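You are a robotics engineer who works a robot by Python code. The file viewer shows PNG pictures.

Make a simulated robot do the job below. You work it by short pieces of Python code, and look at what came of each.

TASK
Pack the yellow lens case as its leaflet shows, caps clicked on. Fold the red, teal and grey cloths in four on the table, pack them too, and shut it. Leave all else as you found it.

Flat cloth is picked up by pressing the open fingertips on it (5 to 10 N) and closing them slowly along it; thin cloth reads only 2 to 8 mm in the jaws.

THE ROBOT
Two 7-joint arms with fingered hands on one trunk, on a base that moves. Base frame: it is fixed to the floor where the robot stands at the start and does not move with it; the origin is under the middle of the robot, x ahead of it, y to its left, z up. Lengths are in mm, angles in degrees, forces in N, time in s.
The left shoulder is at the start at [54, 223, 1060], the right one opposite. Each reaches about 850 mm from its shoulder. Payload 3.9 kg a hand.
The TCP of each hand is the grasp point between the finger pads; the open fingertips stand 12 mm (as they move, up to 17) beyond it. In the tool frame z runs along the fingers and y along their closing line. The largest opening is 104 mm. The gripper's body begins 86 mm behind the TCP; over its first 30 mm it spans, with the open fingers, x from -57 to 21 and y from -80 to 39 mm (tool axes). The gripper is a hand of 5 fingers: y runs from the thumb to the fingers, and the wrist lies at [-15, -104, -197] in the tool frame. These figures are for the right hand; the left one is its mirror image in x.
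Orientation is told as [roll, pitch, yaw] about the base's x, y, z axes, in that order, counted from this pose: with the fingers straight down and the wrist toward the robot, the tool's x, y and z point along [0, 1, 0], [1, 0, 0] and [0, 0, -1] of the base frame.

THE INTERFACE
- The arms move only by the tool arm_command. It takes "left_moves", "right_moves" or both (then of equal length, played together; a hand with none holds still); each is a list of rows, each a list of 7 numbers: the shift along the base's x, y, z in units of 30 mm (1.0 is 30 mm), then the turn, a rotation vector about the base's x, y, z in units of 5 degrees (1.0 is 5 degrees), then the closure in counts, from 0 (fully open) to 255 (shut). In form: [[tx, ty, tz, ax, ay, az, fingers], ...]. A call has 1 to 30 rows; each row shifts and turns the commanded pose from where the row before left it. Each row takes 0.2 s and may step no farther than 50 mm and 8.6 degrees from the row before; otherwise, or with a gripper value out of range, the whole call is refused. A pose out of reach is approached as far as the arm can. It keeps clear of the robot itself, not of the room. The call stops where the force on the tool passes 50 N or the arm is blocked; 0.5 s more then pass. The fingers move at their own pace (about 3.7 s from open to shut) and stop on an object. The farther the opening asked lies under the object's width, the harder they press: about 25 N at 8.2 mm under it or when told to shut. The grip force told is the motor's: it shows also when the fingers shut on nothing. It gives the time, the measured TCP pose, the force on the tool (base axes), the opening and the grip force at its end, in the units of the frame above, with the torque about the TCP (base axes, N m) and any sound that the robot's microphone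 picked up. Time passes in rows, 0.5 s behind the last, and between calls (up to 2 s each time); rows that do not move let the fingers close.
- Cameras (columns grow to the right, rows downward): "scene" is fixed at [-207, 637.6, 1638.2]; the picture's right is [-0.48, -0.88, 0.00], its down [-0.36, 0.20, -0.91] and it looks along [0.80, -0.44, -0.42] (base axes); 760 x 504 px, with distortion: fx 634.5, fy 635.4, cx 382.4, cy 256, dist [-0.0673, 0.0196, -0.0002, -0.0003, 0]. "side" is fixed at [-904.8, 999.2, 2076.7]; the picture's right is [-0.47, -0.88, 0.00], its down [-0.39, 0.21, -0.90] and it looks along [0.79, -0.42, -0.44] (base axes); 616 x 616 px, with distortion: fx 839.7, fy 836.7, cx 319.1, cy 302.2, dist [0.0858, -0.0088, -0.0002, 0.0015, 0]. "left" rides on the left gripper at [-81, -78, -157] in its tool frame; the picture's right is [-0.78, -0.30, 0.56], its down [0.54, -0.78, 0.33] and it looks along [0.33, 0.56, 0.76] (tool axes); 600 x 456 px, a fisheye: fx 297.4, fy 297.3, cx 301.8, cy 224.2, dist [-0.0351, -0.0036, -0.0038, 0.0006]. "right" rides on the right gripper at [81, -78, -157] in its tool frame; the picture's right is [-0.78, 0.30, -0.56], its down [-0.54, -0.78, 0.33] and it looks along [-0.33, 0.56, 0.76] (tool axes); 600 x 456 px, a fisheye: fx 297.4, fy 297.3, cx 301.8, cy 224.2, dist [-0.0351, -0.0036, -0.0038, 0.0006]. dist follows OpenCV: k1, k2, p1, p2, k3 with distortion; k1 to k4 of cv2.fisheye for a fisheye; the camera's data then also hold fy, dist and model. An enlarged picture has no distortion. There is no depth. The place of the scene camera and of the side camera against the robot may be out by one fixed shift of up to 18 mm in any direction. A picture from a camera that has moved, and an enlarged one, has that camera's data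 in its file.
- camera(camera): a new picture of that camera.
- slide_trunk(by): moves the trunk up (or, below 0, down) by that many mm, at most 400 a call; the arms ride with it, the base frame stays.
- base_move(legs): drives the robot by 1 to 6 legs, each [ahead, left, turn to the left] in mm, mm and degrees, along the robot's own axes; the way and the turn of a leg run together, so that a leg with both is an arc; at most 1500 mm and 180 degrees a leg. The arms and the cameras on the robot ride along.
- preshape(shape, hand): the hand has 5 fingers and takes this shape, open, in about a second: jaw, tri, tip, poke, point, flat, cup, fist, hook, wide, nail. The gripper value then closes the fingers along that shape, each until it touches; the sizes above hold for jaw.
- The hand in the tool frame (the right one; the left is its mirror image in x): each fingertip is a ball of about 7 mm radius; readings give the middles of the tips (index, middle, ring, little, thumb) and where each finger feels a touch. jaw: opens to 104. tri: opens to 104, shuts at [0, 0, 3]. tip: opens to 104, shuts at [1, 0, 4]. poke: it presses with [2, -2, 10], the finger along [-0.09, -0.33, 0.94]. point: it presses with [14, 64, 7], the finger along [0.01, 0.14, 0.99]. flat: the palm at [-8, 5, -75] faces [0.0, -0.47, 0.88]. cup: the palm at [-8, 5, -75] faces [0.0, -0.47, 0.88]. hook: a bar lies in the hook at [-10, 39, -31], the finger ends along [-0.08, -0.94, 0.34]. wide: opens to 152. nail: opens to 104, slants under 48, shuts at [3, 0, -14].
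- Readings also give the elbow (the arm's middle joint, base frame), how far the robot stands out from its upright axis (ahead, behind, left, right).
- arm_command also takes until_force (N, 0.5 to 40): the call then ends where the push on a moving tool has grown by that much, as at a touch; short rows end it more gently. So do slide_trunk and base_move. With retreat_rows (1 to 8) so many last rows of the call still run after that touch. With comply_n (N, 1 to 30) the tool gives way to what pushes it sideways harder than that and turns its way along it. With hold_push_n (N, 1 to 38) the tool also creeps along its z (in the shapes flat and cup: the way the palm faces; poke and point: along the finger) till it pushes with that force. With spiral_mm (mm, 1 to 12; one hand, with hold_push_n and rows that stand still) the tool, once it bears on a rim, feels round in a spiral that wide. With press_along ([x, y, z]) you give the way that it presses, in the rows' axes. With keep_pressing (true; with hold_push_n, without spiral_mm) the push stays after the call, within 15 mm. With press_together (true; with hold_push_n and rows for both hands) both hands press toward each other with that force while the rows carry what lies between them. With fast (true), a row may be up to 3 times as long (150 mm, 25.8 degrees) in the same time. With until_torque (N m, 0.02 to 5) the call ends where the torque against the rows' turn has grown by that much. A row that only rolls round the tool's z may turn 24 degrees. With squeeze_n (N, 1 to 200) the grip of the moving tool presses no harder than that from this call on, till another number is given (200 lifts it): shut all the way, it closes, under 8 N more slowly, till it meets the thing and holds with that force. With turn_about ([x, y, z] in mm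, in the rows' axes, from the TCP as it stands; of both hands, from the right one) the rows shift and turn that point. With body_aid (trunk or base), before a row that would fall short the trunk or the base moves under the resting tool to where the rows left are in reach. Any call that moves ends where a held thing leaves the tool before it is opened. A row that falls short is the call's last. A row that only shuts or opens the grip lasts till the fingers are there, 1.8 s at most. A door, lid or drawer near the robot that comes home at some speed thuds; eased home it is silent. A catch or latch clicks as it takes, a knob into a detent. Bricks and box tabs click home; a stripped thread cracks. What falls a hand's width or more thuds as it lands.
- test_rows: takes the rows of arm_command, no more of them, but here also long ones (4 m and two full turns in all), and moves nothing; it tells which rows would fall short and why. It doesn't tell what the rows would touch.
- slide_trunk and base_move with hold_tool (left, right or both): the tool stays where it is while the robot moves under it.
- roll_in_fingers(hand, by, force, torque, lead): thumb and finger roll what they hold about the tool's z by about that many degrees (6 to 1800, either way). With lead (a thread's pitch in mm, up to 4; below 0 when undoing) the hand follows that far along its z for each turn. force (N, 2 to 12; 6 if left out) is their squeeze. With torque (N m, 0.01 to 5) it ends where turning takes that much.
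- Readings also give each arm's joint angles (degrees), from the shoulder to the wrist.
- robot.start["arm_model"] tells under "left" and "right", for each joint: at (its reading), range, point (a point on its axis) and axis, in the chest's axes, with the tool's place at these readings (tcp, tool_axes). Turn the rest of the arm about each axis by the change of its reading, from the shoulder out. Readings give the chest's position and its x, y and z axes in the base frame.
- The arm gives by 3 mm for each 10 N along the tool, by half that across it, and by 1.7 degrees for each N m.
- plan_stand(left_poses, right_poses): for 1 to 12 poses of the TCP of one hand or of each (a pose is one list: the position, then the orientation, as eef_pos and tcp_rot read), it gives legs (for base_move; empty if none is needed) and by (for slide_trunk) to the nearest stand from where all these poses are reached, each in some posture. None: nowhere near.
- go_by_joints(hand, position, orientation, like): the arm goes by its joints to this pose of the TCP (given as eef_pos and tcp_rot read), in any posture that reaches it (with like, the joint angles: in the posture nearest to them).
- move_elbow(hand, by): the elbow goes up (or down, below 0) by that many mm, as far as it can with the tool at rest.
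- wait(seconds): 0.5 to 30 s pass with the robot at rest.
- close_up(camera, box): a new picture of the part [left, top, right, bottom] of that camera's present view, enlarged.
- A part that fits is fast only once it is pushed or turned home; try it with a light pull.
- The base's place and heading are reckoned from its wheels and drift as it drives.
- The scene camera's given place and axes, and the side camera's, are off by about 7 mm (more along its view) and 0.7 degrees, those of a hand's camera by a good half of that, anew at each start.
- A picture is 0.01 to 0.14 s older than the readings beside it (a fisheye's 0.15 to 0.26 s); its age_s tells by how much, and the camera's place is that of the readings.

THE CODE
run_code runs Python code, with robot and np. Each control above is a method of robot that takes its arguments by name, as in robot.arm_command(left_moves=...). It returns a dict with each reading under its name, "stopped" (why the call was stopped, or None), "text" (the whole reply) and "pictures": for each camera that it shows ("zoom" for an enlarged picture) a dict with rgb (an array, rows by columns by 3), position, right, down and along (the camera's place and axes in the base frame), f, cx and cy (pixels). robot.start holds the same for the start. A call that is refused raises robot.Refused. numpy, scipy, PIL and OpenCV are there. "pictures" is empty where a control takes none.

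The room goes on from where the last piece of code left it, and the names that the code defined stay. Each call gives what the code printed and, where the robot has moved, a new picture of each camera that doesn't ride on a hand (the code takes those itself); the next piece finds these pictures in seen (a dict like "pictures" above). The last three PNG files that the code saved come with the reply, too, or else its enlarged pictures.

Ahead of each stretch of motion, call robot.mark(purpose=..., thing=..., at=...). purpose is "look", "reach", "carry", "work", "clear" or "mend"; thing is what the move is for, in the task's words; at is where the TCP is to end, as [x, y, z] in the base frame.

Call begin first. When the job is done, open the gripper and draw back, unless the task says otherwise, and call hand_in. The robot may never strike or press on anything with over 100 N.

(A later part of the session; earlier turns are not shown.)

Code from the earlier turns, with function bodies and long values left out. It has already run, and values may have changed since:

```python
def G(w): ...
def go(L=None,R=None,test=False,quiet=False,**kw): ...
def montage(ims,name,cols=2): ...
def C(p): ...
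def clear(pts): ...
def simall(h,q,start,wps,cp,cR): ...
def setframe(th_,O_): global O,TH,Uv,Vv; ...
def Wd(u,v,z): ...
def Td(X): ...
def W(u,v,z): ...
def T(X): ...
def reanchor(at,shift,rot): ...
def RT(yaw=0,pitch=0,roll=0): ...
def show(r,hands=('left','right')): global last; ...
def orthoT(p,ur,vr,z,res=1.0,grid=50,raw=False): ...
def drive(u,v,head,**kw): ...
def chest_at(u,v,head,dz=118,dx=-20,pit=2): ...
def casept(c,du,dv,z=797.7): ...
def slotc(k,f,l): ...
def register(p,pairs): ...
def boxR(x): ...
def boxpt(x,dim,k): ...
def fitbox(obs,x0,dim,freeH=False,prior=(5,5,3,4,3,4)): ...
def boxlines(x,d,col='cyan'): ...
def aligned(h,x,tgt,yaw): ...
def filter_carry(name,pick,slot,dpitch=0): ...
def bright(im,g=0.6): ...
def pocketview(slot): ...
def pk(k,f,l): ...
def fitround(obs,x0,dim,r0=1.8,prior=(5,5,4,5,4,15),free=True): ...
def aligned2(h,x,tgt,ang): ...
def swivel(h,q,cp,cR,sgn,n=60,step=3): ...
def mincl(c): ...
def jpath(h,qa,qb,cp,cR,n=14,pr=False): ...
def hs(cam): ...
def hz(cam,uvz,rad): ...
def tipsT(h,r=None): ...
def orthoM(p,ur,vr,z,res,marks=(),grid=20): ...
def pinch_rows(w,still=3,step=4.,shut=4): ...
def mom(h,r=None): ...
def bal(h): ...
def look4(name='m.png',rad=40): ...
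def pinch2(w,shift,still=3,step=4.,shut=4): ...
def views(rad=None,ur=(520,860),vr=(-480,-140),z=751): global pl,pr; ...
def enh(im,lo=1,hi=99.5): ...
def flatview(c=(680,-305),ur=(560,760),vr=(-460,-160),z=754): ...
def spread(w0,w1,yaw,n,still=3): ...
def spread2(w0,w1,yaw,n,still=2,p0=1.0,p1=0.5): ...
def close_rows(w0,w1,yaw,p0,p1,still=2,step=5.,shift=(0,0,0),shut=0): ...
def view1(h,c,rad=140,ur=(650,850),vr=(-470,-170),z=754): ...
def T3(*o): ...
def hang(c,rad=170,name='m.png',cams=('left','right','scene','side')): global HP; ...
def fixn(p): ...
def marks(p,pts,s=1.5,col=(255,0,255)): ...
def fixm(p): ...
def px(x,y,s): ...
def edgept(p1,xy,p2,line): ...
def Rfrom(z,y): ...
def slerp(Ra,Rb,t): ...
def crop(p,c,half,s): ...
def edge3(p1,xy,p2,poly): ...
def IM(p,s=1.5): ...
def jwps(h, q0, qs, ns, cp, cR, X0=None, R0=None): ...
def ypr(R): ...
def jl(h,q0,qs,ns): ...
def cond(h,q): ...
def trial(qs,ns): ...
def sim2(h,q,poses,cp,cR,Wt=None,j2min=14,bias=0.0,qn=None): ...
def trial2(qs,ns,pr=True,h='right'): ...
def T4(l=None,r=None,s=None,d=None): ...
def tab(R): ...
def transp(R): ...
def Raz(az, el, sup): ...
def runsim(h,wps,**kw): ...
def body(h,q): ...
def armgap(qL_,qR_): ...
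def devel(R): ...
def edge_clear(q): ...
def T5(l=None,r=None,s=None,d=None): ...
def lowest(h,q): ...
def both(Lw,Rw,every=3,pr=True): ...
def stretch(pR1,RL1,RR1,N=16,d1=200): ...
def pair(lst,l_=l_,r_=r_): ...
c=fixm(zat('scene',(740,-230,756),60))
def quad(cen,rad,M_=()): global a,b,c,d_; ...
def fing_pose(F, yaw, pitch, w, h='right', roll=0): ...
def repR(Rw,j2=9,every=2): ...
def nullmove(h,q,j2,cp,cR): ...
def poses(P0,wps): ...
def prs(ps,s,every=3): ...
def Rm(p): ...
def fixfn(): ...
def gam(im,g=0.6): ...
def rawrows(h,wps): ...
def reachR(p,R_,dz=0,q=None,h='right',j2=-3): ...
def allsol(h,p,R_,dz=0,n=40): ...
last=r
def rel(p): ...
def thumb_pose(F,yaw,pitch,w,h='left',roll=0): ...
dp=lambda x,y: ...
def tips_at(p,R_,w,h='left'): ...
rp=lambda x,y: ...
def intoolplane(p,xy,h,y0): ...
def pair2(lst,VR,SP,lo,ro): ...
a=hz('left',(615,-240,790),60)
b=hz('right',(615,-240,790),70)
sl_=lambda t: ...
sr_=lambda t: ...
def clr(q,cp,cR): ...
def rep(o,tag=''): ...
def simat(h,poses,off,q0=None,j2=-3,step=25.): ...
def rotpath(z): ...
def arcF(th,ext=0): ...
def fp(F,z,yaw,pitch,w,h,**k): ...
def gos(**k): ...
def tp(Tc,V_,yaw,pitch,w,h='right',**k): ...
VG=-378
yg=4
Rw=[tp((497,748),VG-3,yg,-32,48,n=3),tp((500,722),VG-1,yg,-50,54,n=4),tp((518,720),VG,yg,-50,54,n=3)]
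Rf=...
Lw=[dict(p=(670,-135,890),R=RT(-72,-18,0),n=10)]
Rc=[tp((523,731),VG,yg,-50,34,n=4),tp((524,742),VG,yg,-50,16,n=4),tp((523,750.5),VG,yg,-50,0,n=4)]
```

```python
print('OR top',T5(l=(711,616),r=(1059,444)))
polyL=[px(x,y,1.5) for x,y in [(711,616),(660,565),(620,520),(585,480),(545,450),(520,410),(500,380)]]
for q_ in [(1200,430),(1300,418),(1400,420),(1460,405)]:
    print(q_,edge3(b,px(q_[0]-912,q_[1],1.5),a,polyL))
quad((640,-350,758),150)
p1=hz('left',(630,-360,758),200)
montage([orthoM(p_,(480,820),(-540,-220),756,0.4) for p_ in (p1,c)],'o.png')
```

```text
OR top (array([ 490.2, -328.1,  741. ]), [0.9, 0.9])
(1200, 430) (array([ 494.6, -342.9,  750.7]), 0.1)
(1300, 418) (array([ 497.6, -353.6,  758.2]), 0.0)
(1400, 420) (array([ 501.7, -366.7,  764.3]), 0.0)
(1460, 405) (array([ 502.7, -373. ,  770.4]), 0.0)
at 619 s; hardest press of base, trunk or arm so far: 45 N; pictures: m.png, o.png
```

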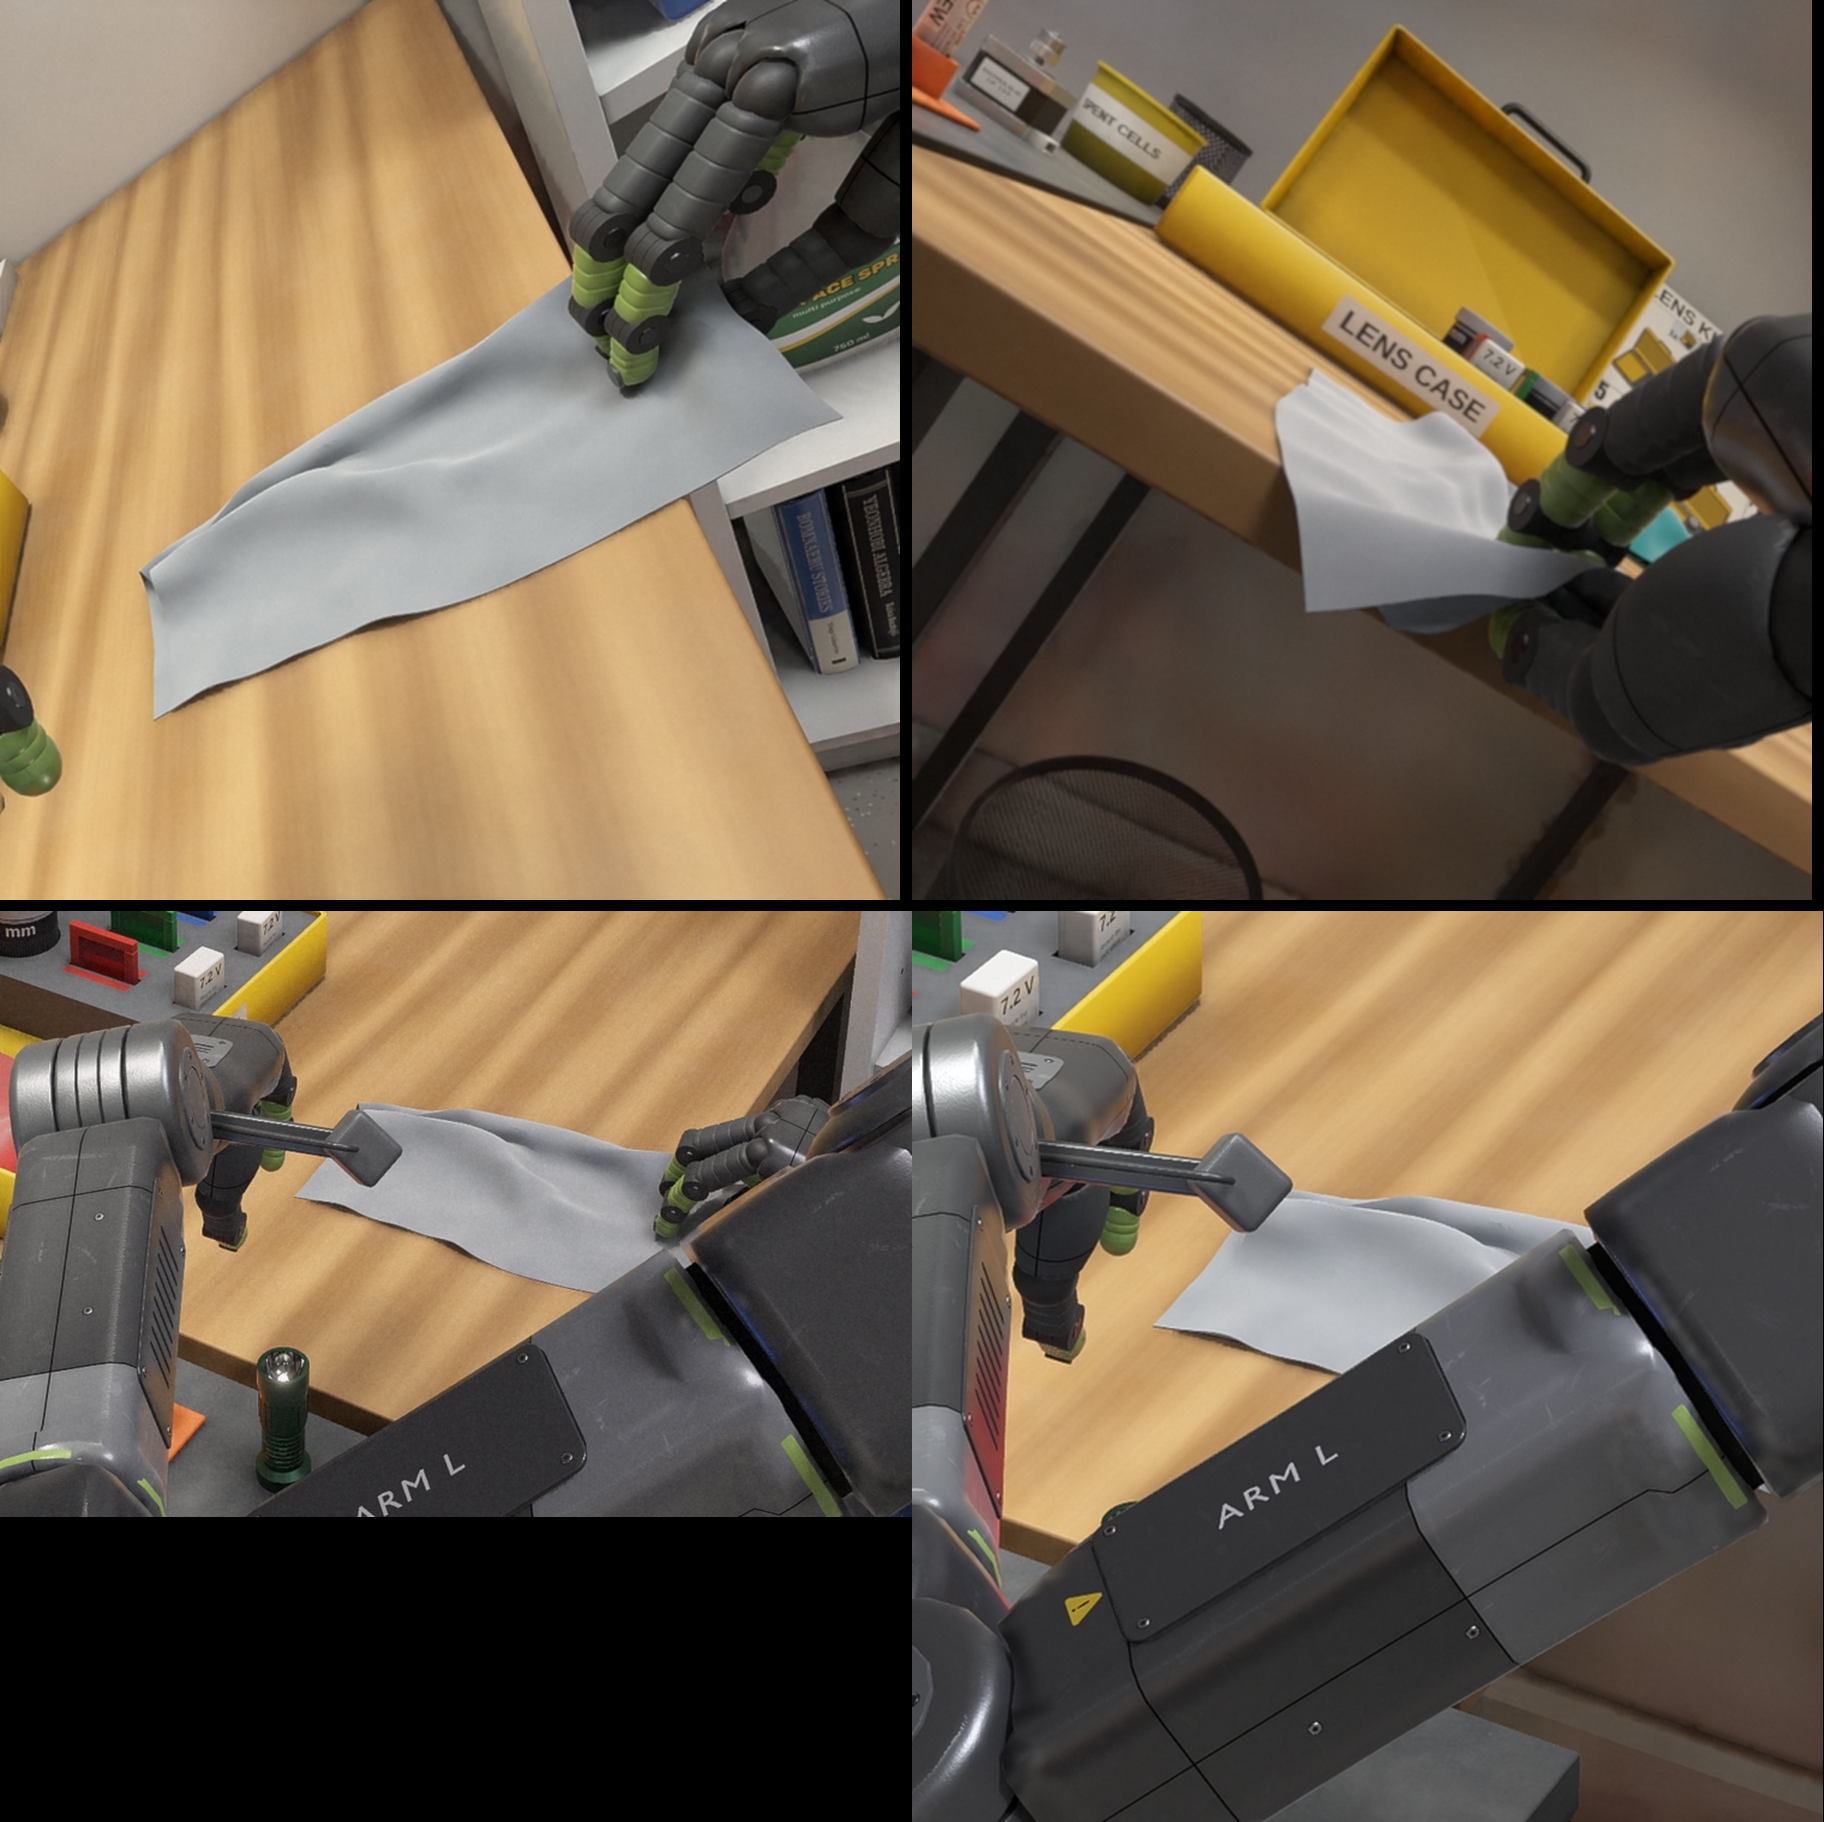

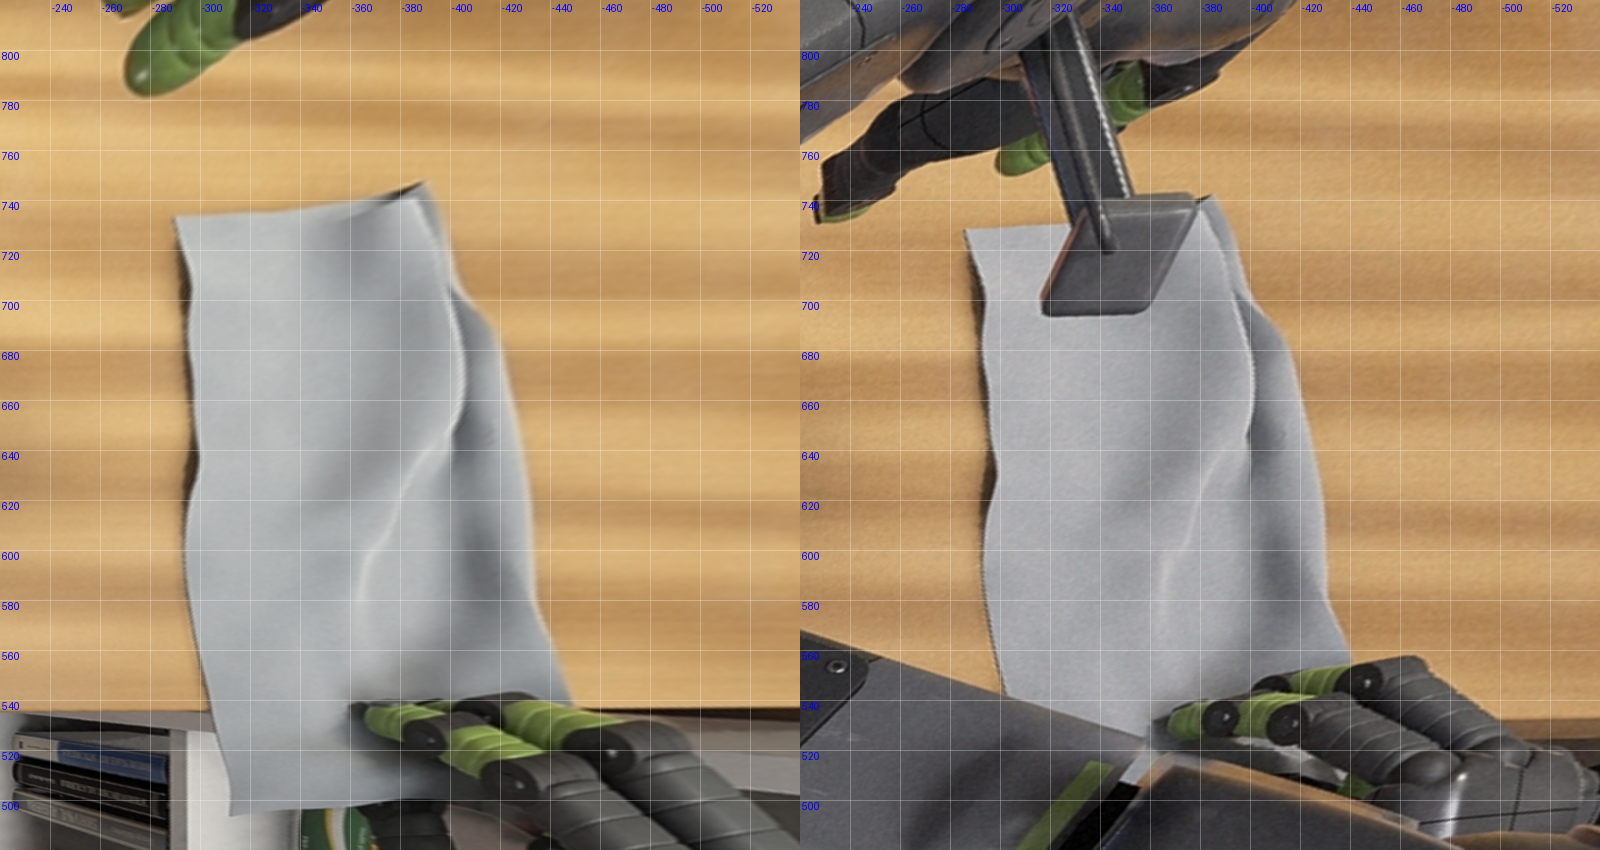

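```python
Rf=[dict(p=(536,-377,795),R=RT(4,-38,0),n=4),dict(p=(566,-374,829),R=RT(5,-22,0),n=3),dict(p=(614,-369,845),R=RT(6,-4,0),n=3),dict(p=(658,-364,835),R=RT(6,10,0),n=3),dict(p=(688,-361,810),R=RT(6,20,0),n=3)]
robot.mark(purpose='work',thing='grey cloth',at=[float(x) for x in W(706,-359,786)])
r=gos(R=Rf)
quad((670,-355,775),120)
```

```text
t 622.9 stopped: 
R UVz [ 688.3 -361.4  807.8] ypr [ 6.1 20.   0. ] F [-0.   0.5  1. ] w 8.8 gf 7.4 elb [ 375. -469.  964.] q [ 48.  10. -39.  74.  31. -89.  13.]
  > hardest press of base, trunk or arm so far: 45 N
  > stops so far: 1
at 623 s; hardest press of base, trunk or arm so far: 45 N; pictures: scene, side, m.png
```

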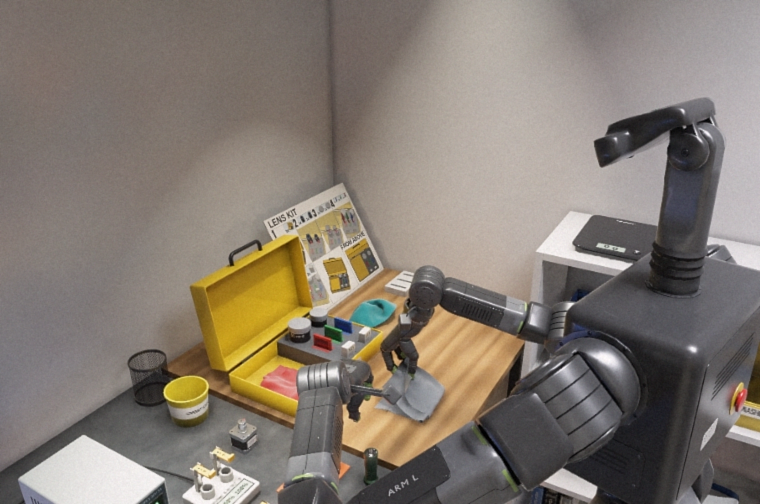

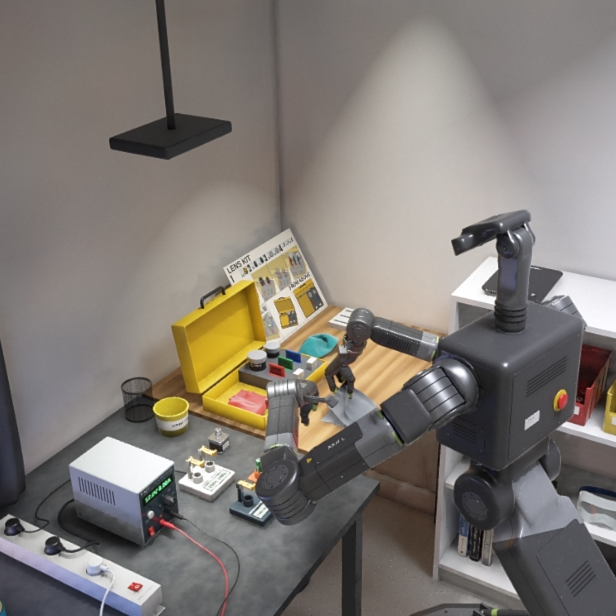

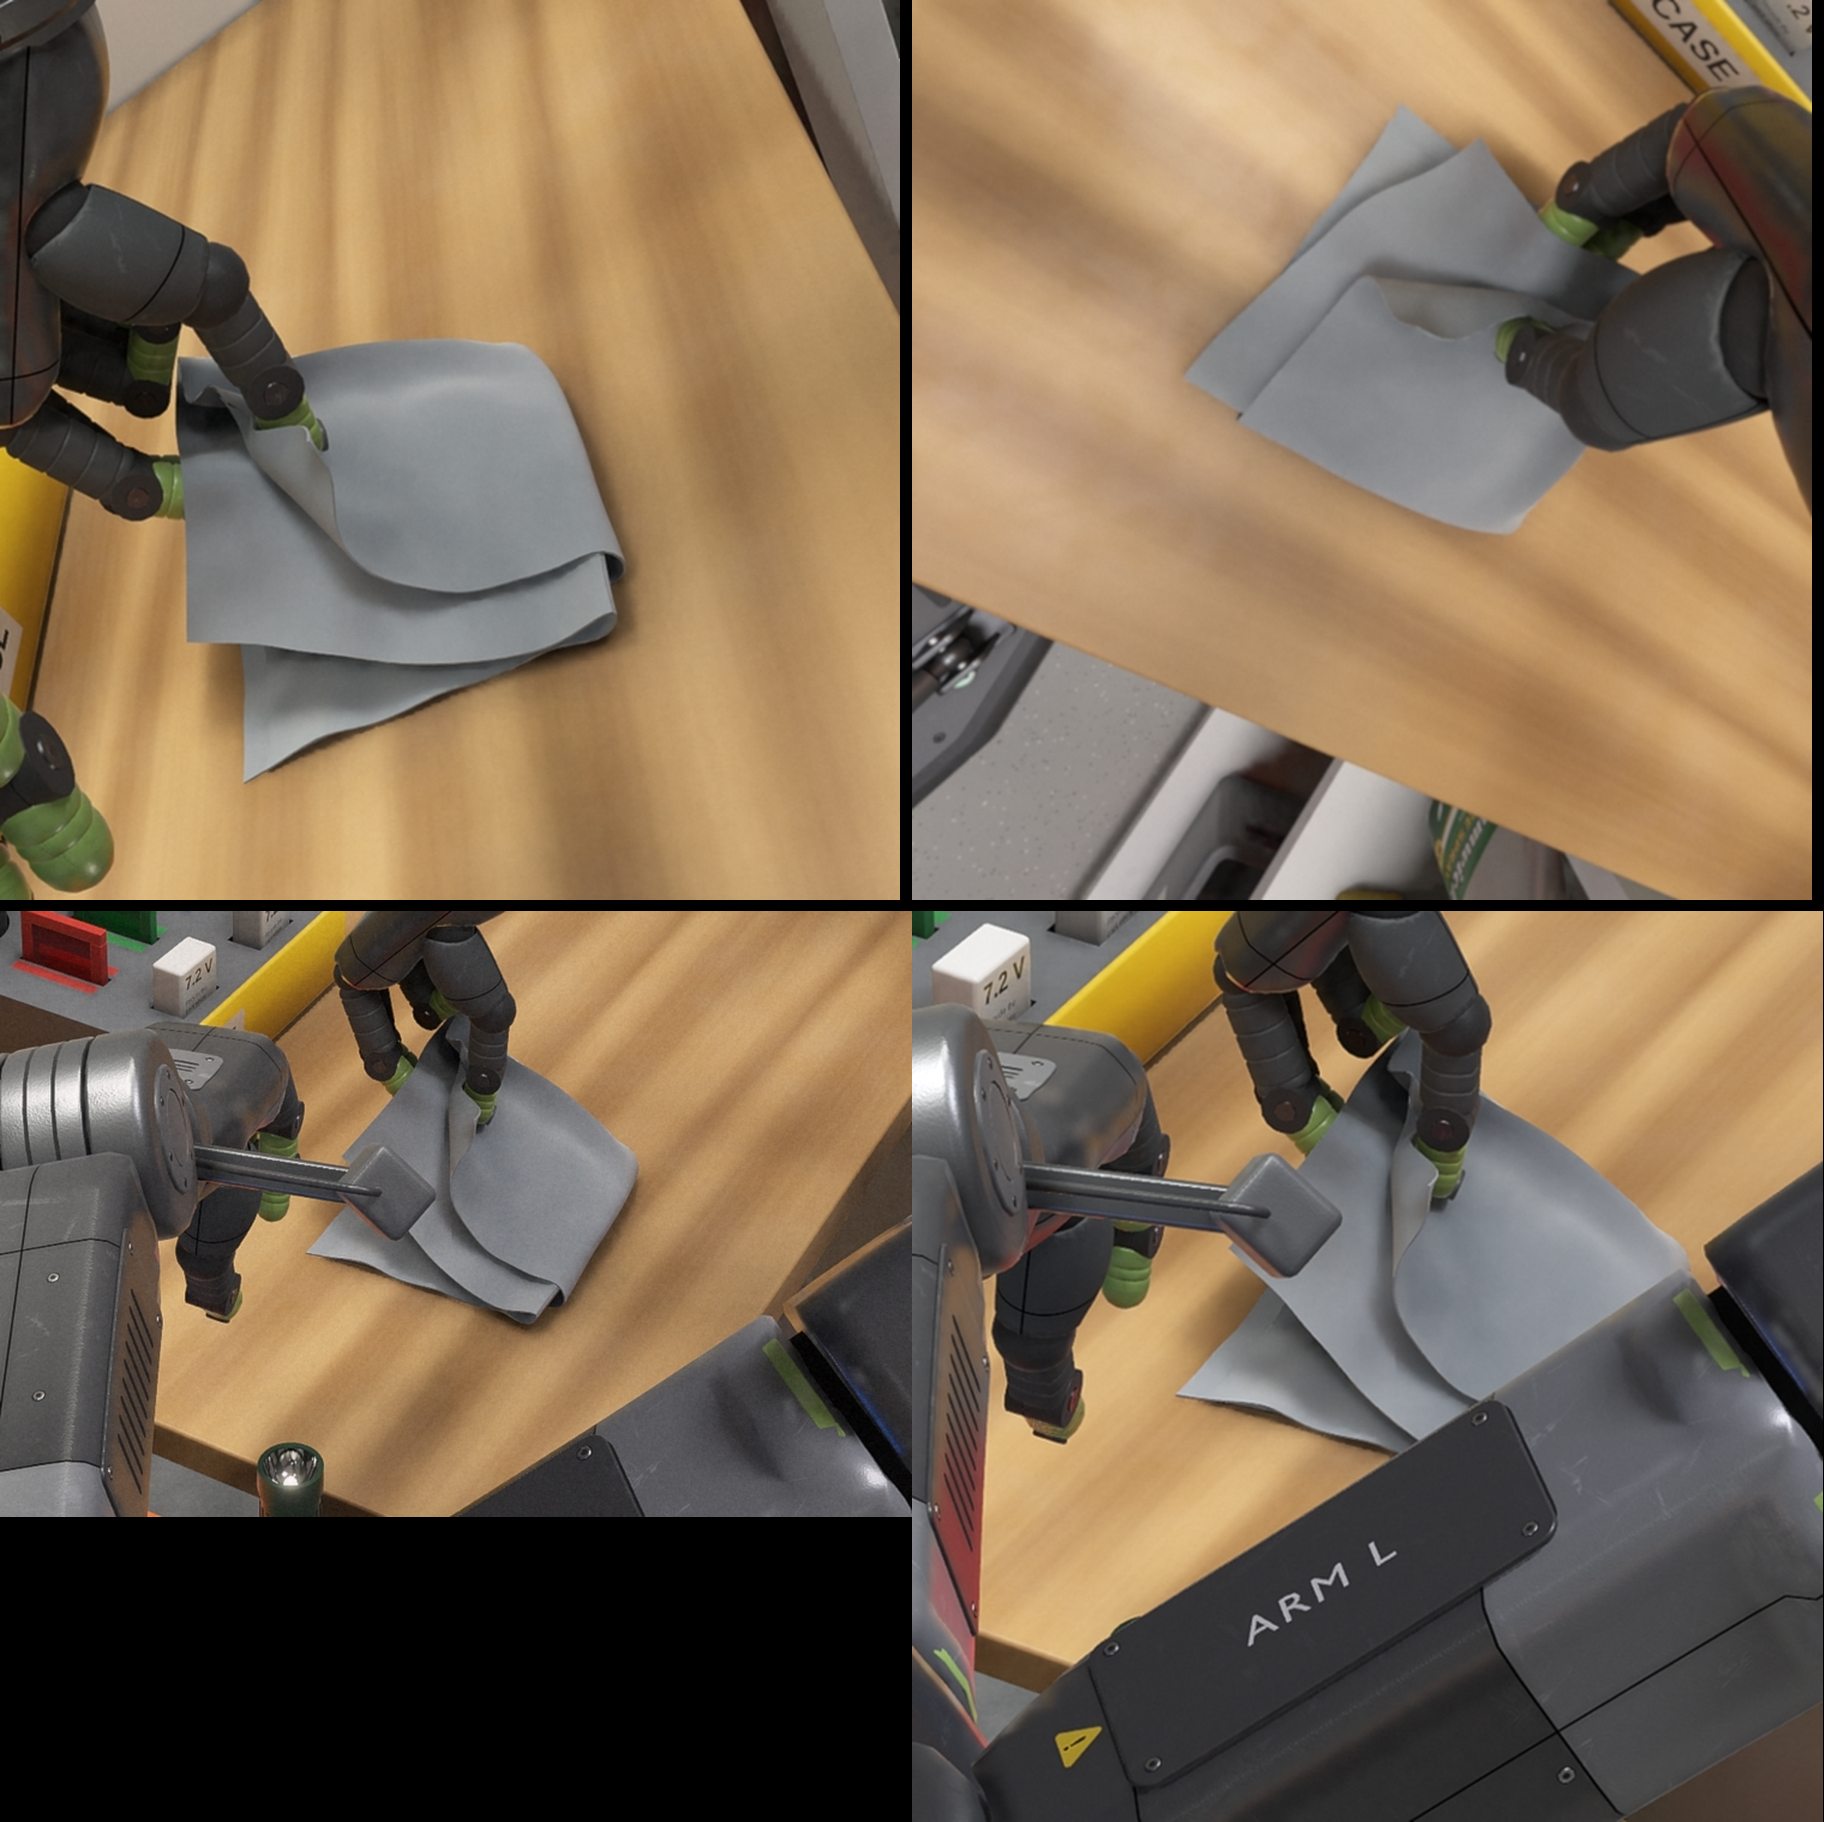

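```python
print('far corner',T5(l=(245,783),r=(1400,103),s=(306,1252),d=(1177,1395)))
print('inner corner',T5(l=(187,640),r=(1479,138)))
print('fold inner',T5(l=(615,625),r=(1185,376)),'fold outer',T5(l=(622,570),r=(1238,418)))
print('outer bend',T5(l=(372,572),r=(1360,278)))
quad((690,-350,805),50)
```

```text
far corner (array([ 734.8, -293.7,  749.5]), [1.7, 3.2, 2.4, 2.5])
inner corner (array([ 731.5, -317.6,  793.1]), [0.7, 0.7])
fold inner (array([ 618.9, -295.7,  758.1]), [0.3, 0.3]) fold outer (array([ 615.5, -317.7,  754.5]), [0.4, 0.4])
outer bend (array([ 671.9, -315.8,  789.9]), [1.5, 1.5])
at 623 s; hardest press of base, trunk or arm so far: 45 N; pictures: m.png
```

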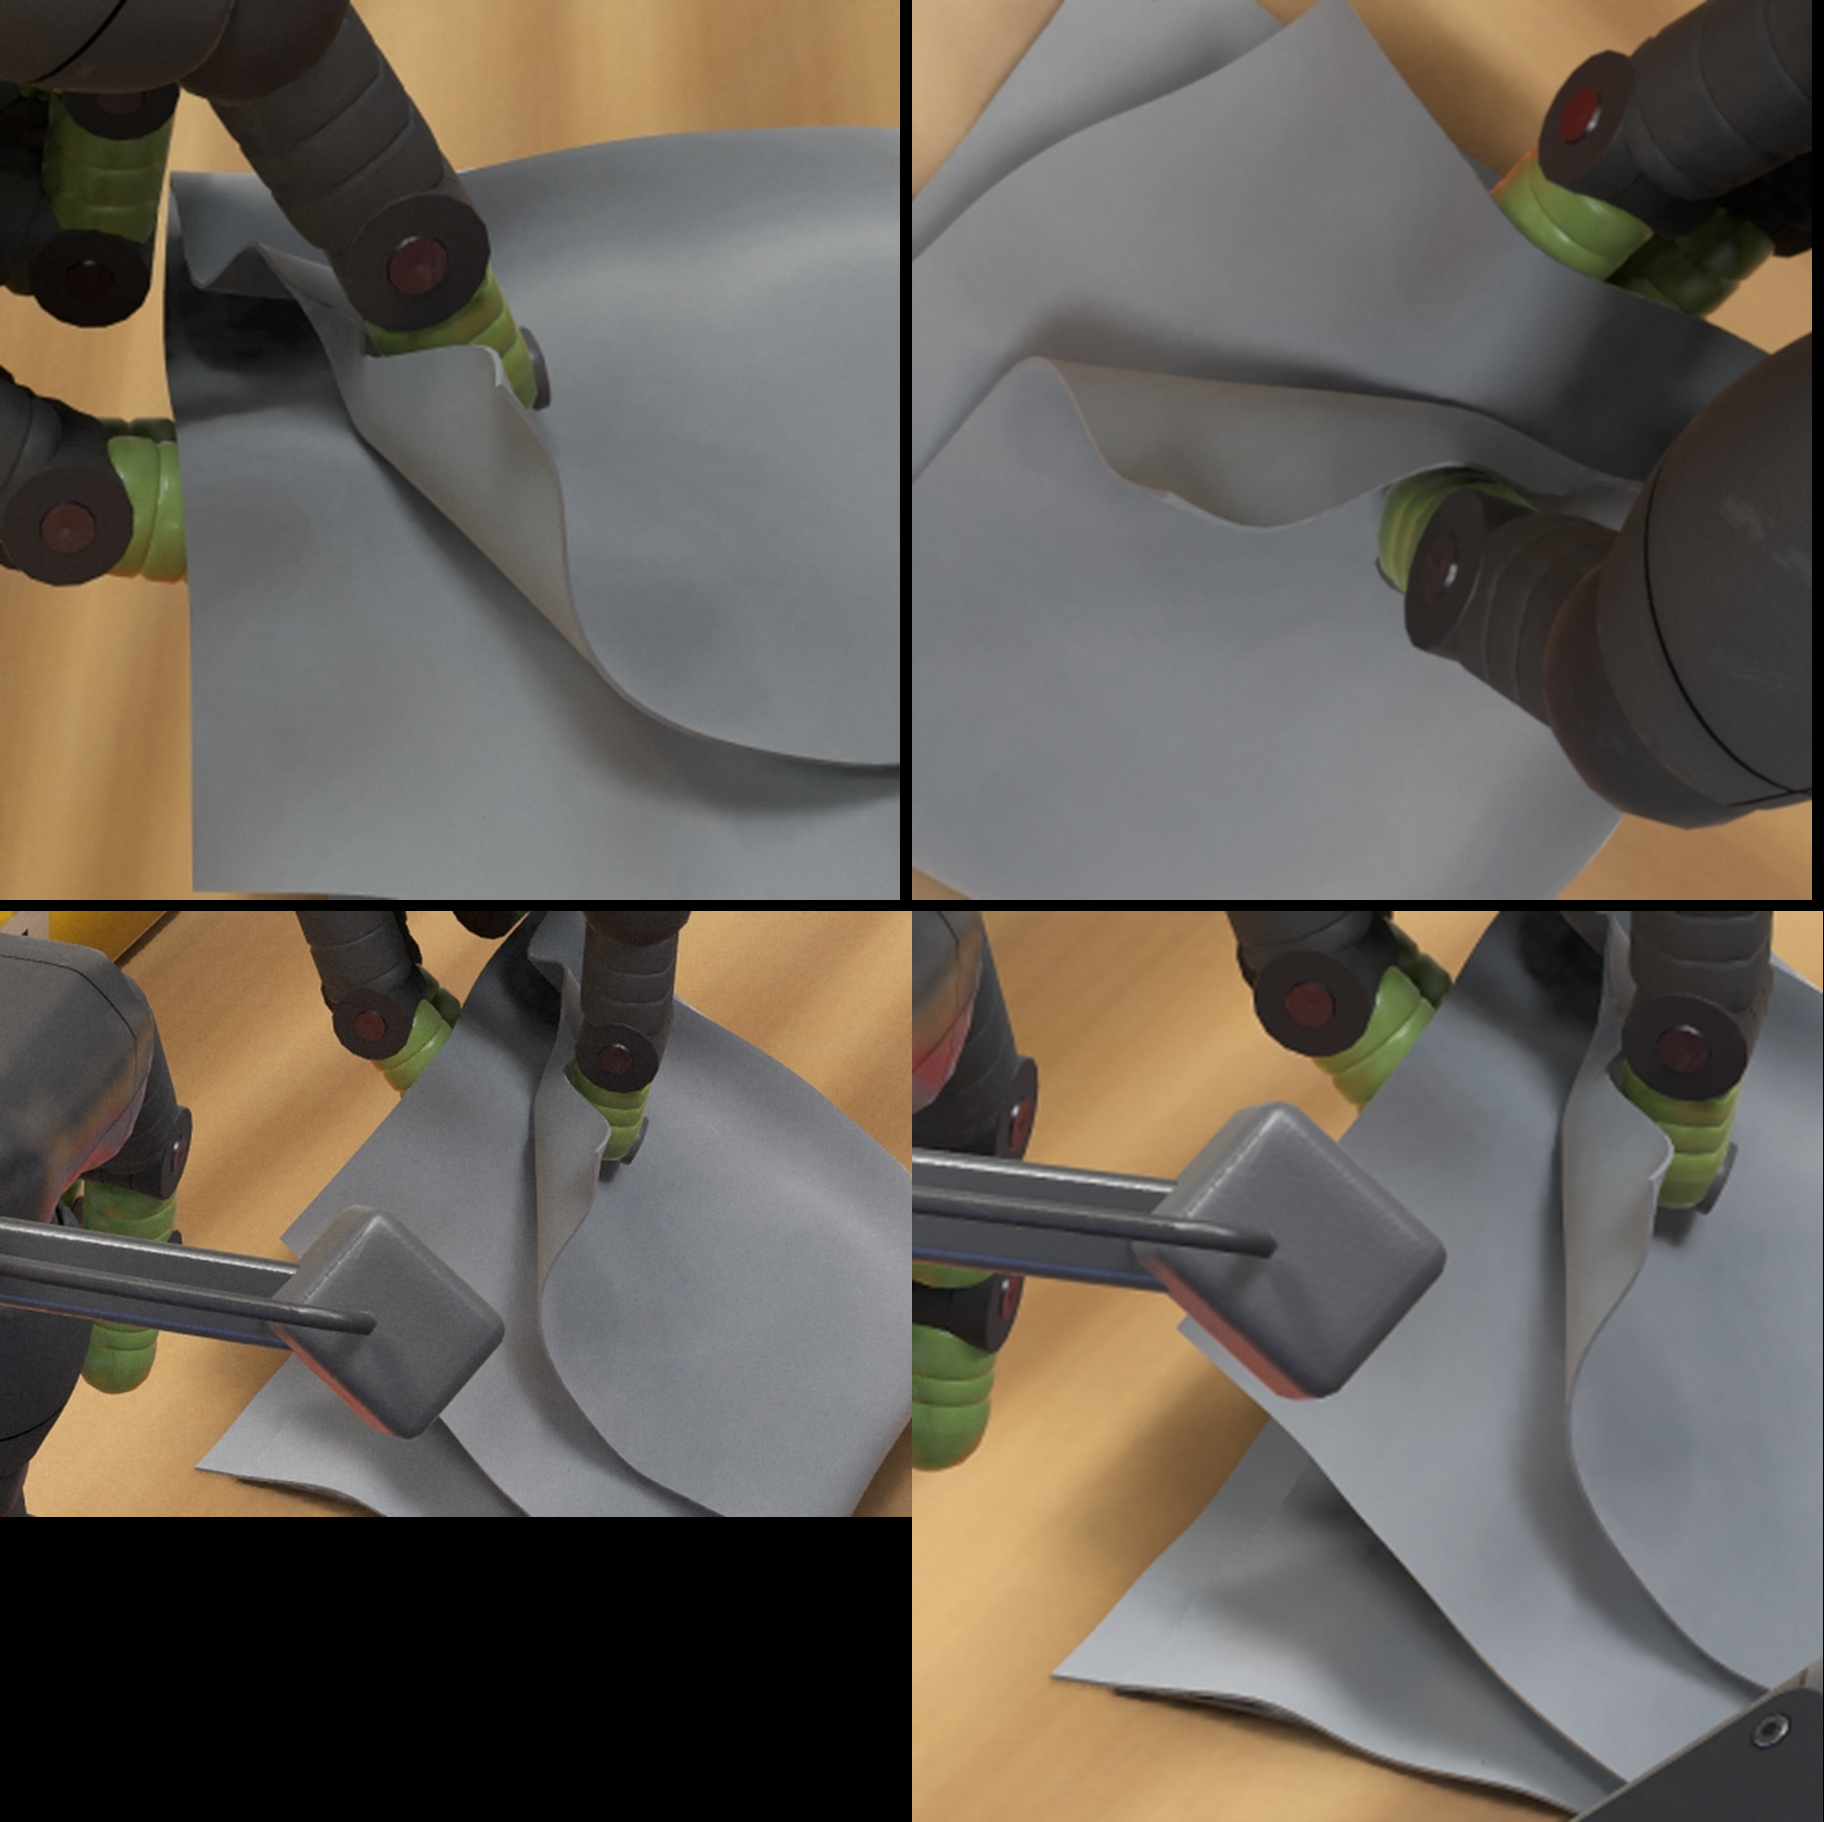

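```python
robot.mark(purpose='work',thing='grey cloth',at=[float(x) for x in W(699,-351,785)])
r=gos(R=[dict(p=(699,-351,786),R=RT(6,25,0),n=4)])
robot.mark(purpose='clear',thing='grey cloth',at=[float(x) for x in W(740,-345,850)])
Rw=[dict(n=3,g=G(18)),dict(p=(722,-344,787),R=RT(6,19,0),g=G(20),n=4),dict(p=(745,-338,789),R=RT(6,13,0),g=G(20),n=4),dict(p=(752,-340,822),R=RT(6,7,0),g=G(22),n=3),dict(p=(700,-420,880),R=RT(6,-10,0),g=G(32),n=5)]
_=repR(Rw,j2=-3,every=3)
r=go(R=Rw)
quad((680,-355,765),120)
```

```text
t 625.2 stopped: 
R UVz [ 699.  -350.8  784.2] ypr [ 6.  24.8 -0.3] F [-0.1  0.2  0.8] w 8.8 gf 7.5 elb [ 396. -446.  976.] q [ 51.   6. -40.  62.  30. -87.  11.]
  > hardest press of base, trunk or arm so far: 45 N
  > stops so far: 1
2 [ 699 -351  786] q [ 51   5 -40  61  31 -87  11] elb [ 398 -444  978] shelf 131 err 0.00 gap 103
5 [ 716 -346  787] q [ 51   5 -40  61  29 -83  11] elb [ 398 -442  977] shelf 133 err 0.00 gap 100
8 [ 734 -341  788] q [ 51   4 -40  61  28 -78  11] elb [ 398 -439  976] shelf 136 err 0.00 gap 98
11 [ 747 -339  800] q [ 50   5 -40  64  27 -75  12] elb [ 395 -442  974] shelf 133 err 0.00 gap 99
14 [ 742 -356  834] q [ 47  11 -38  77  26 -75  14] elb [ 372 -470  961] shelf 105 err 0.00 gap 121
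17 [ 710 -404  868] q [ 39  21 -33  95  28 -72  14] elb [ 317 -519  943] shelf 56 err 0.00 gap 184
18 [ 700 -420  880] q [ 36  25 -30  99  29 -69  13] elb [ 298 -533  941] shelf 42 err 0.00 gap 206
t 630.2 stopped: 
R UVz [ 700.4 -420.5  877.8] ypr [  6. -10.   0.] F [0.1 0.3 0.6] w 31.5 gf 0.1 elb [ 296. -531.  939.] q [ 36.  25. -30.  99.  29. -70.  13.]
  > hardest press of base, trunk or arm so far: 45 N
  > stops so far: 1
at 630 s; hardest press of base, trunk or arm so far: 45 N; pictures: scene, side, m.png
```

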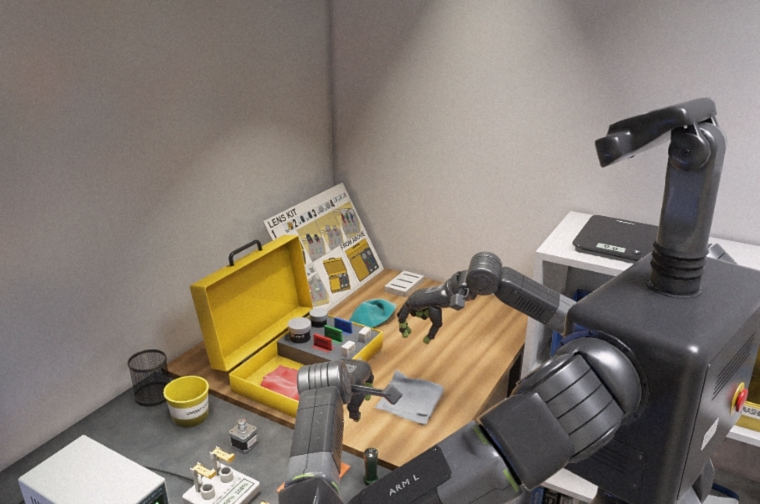

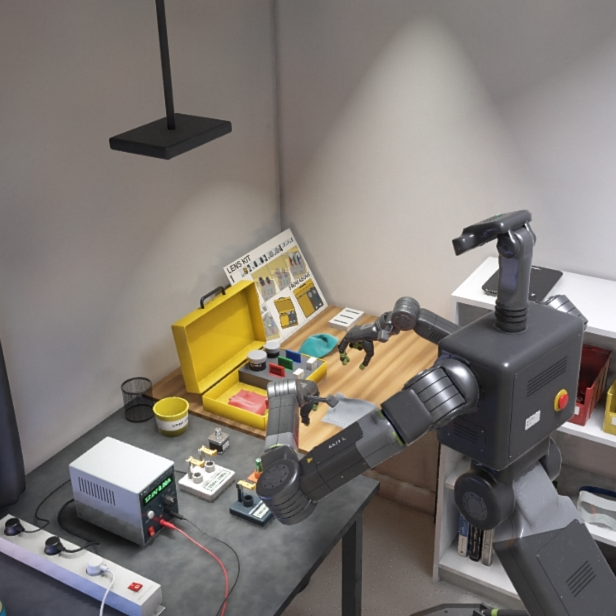

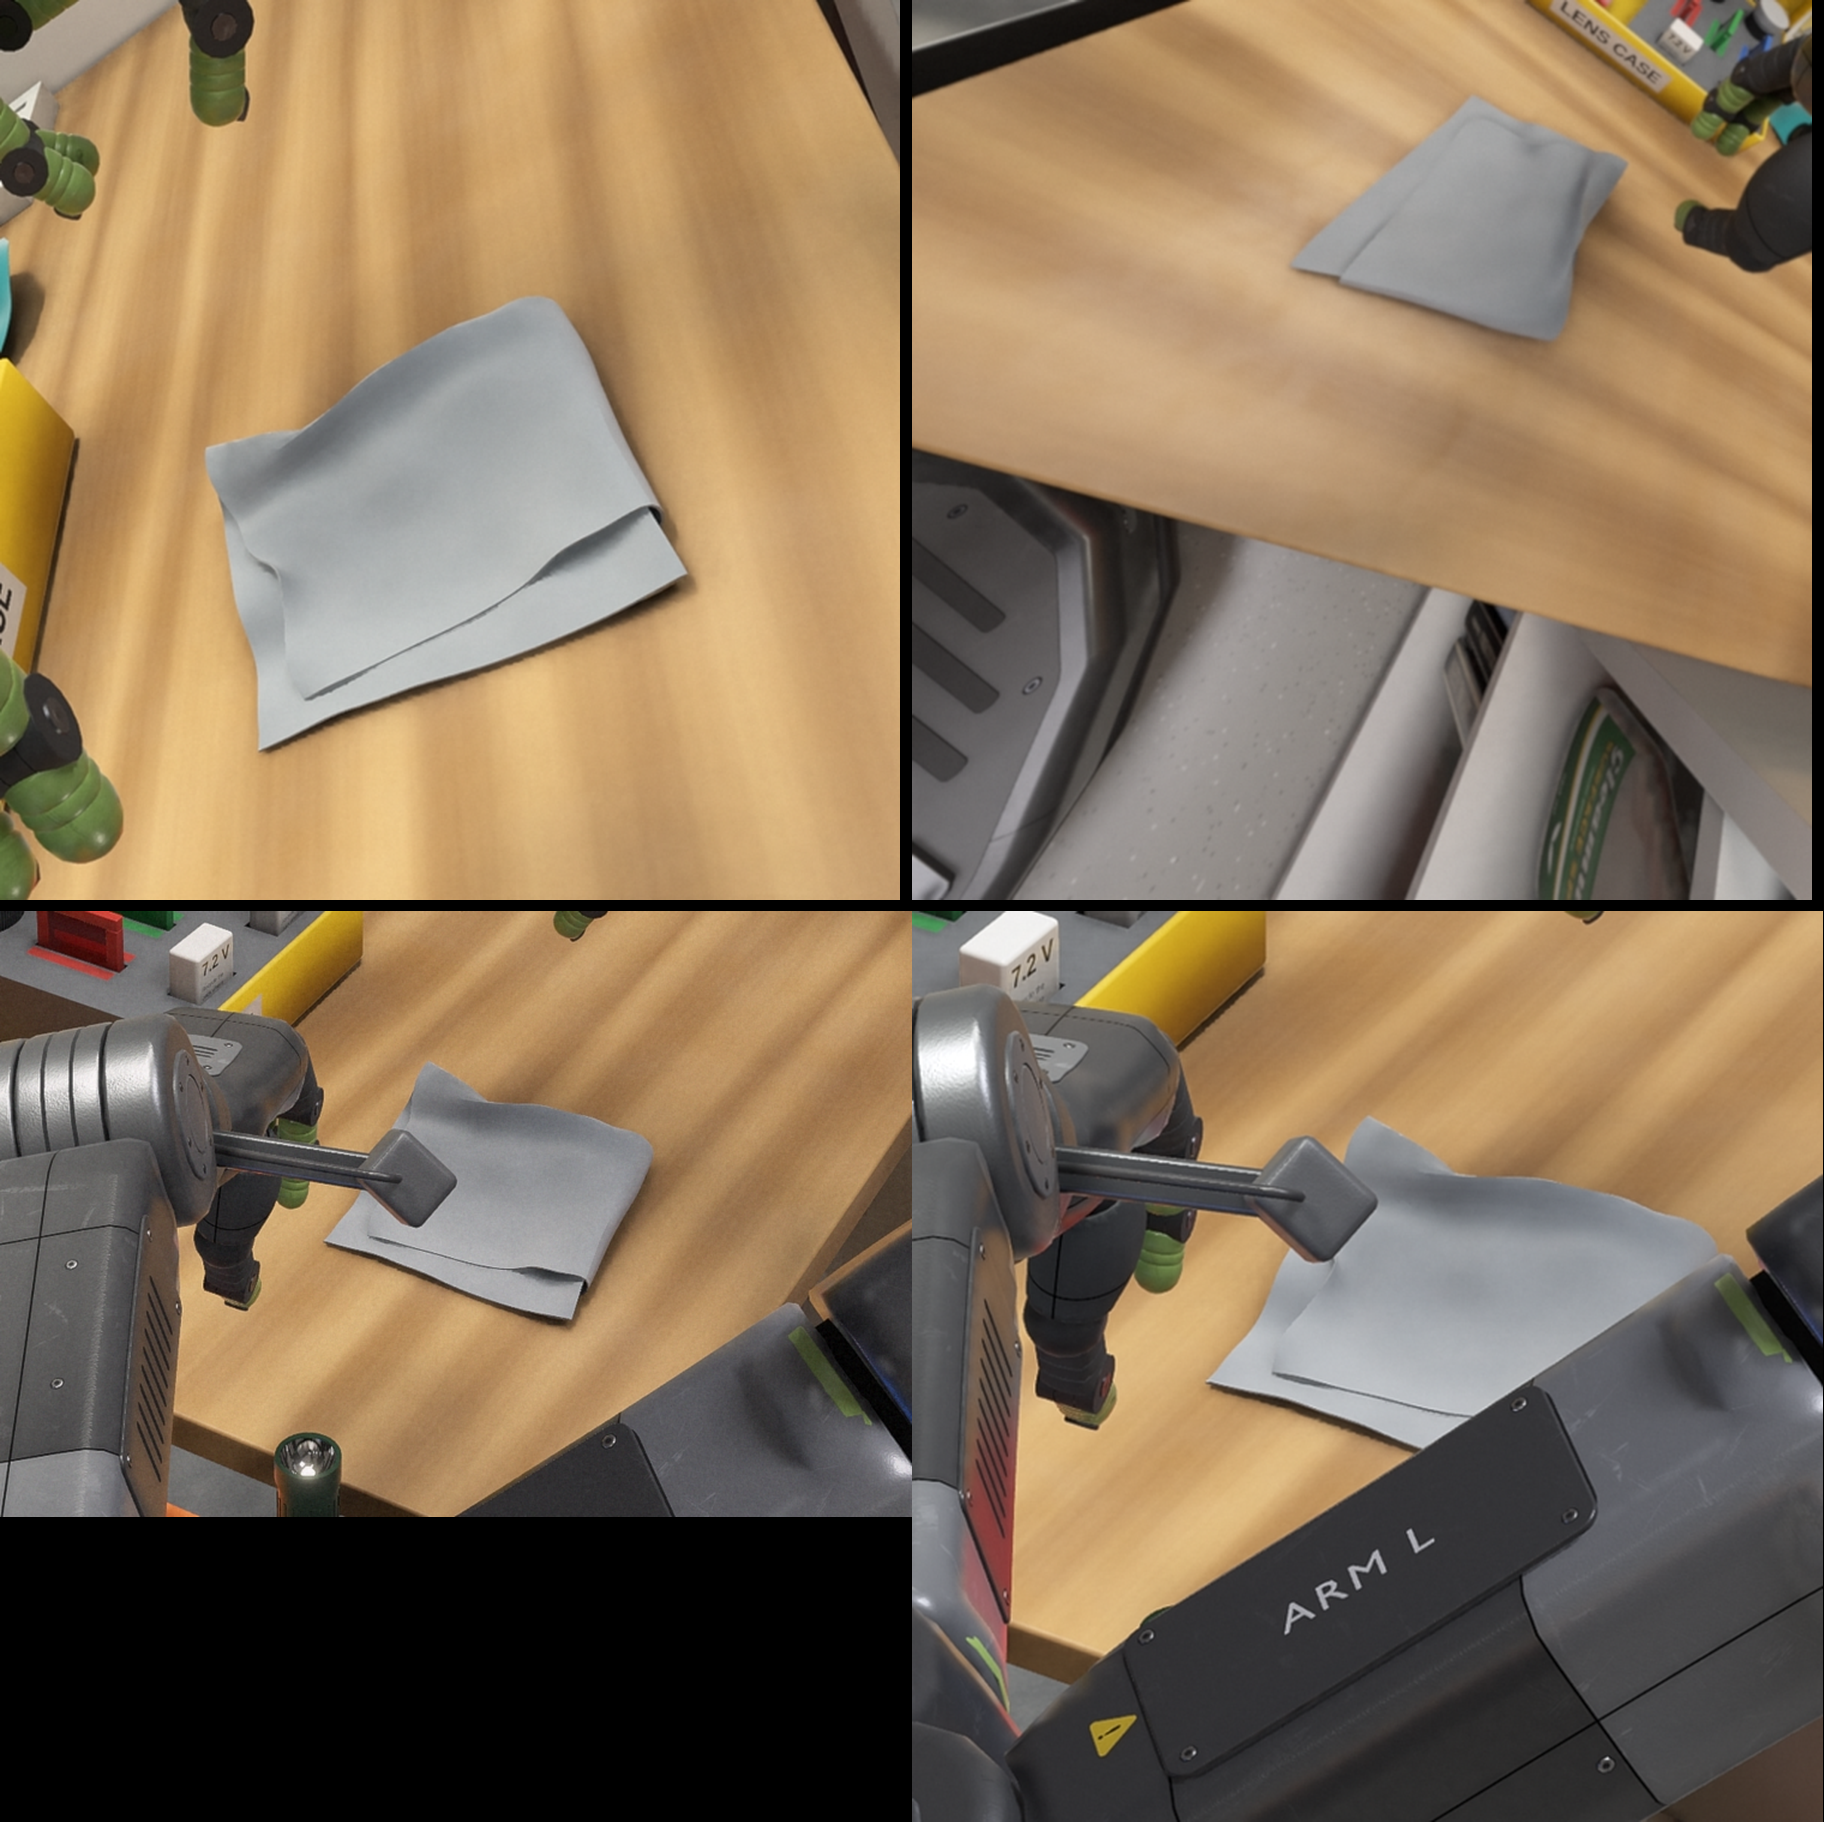

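```python
print('open corner',T5(l=(260,750),r=(1473,96),s=(326,1244)),'spine-left',T5(l=(687,575),r=(1291,265),s=(571,1318)),'outer-left',T5(l=(661,515),r=(1339,282),s=(585,1283)))
print('far right',T5(l=(206,450),r=(1626,156),s=(430,1062)),'centre corner',T5(l=(548,299),r=(1556,338),s=(650,1140)))
montage([orthoM(p_,(570,790),(-470,-250),760,0.3) for p_ in (a,b,c)],'o.png',3)
print(robot.plan_stand(right_poses=[[*W(995,-255,870),0,-35,TH+10],[*W(915,-255,792),0,-23,TH+10],[*W(935,-560,775),0,-42,TH]]))
```

```text
open corner (array([ 733. , -291.6,  752.1]), [1.7, 2.3, 4.0]) spine-left (array([ 609.2, -296.8,  756.6]), [1.1, 2.7, 3.7]) outer-left (array([ 611.6, -317.1,  760. ]), [1.3, 1.8, 2.8])
far right (array([ 741. , -400.6,  785. ]), [0.8, 4.1, 3.9]) centre corner (array([ 630.6, -424. ,  762.9]), [1.4, 1.5, 2.5])
{'stopped': None, 'text': 'legs: [[0.0, 0.0, 15.0]]\nby: -200.0', 'legs': [[0.0, 0.0, 15.0]], 'by': -200.0, 'pictures': {}}
at 630 s; hardest press of base, trunk or arm so far: 45 N; pictures: scene, side
```

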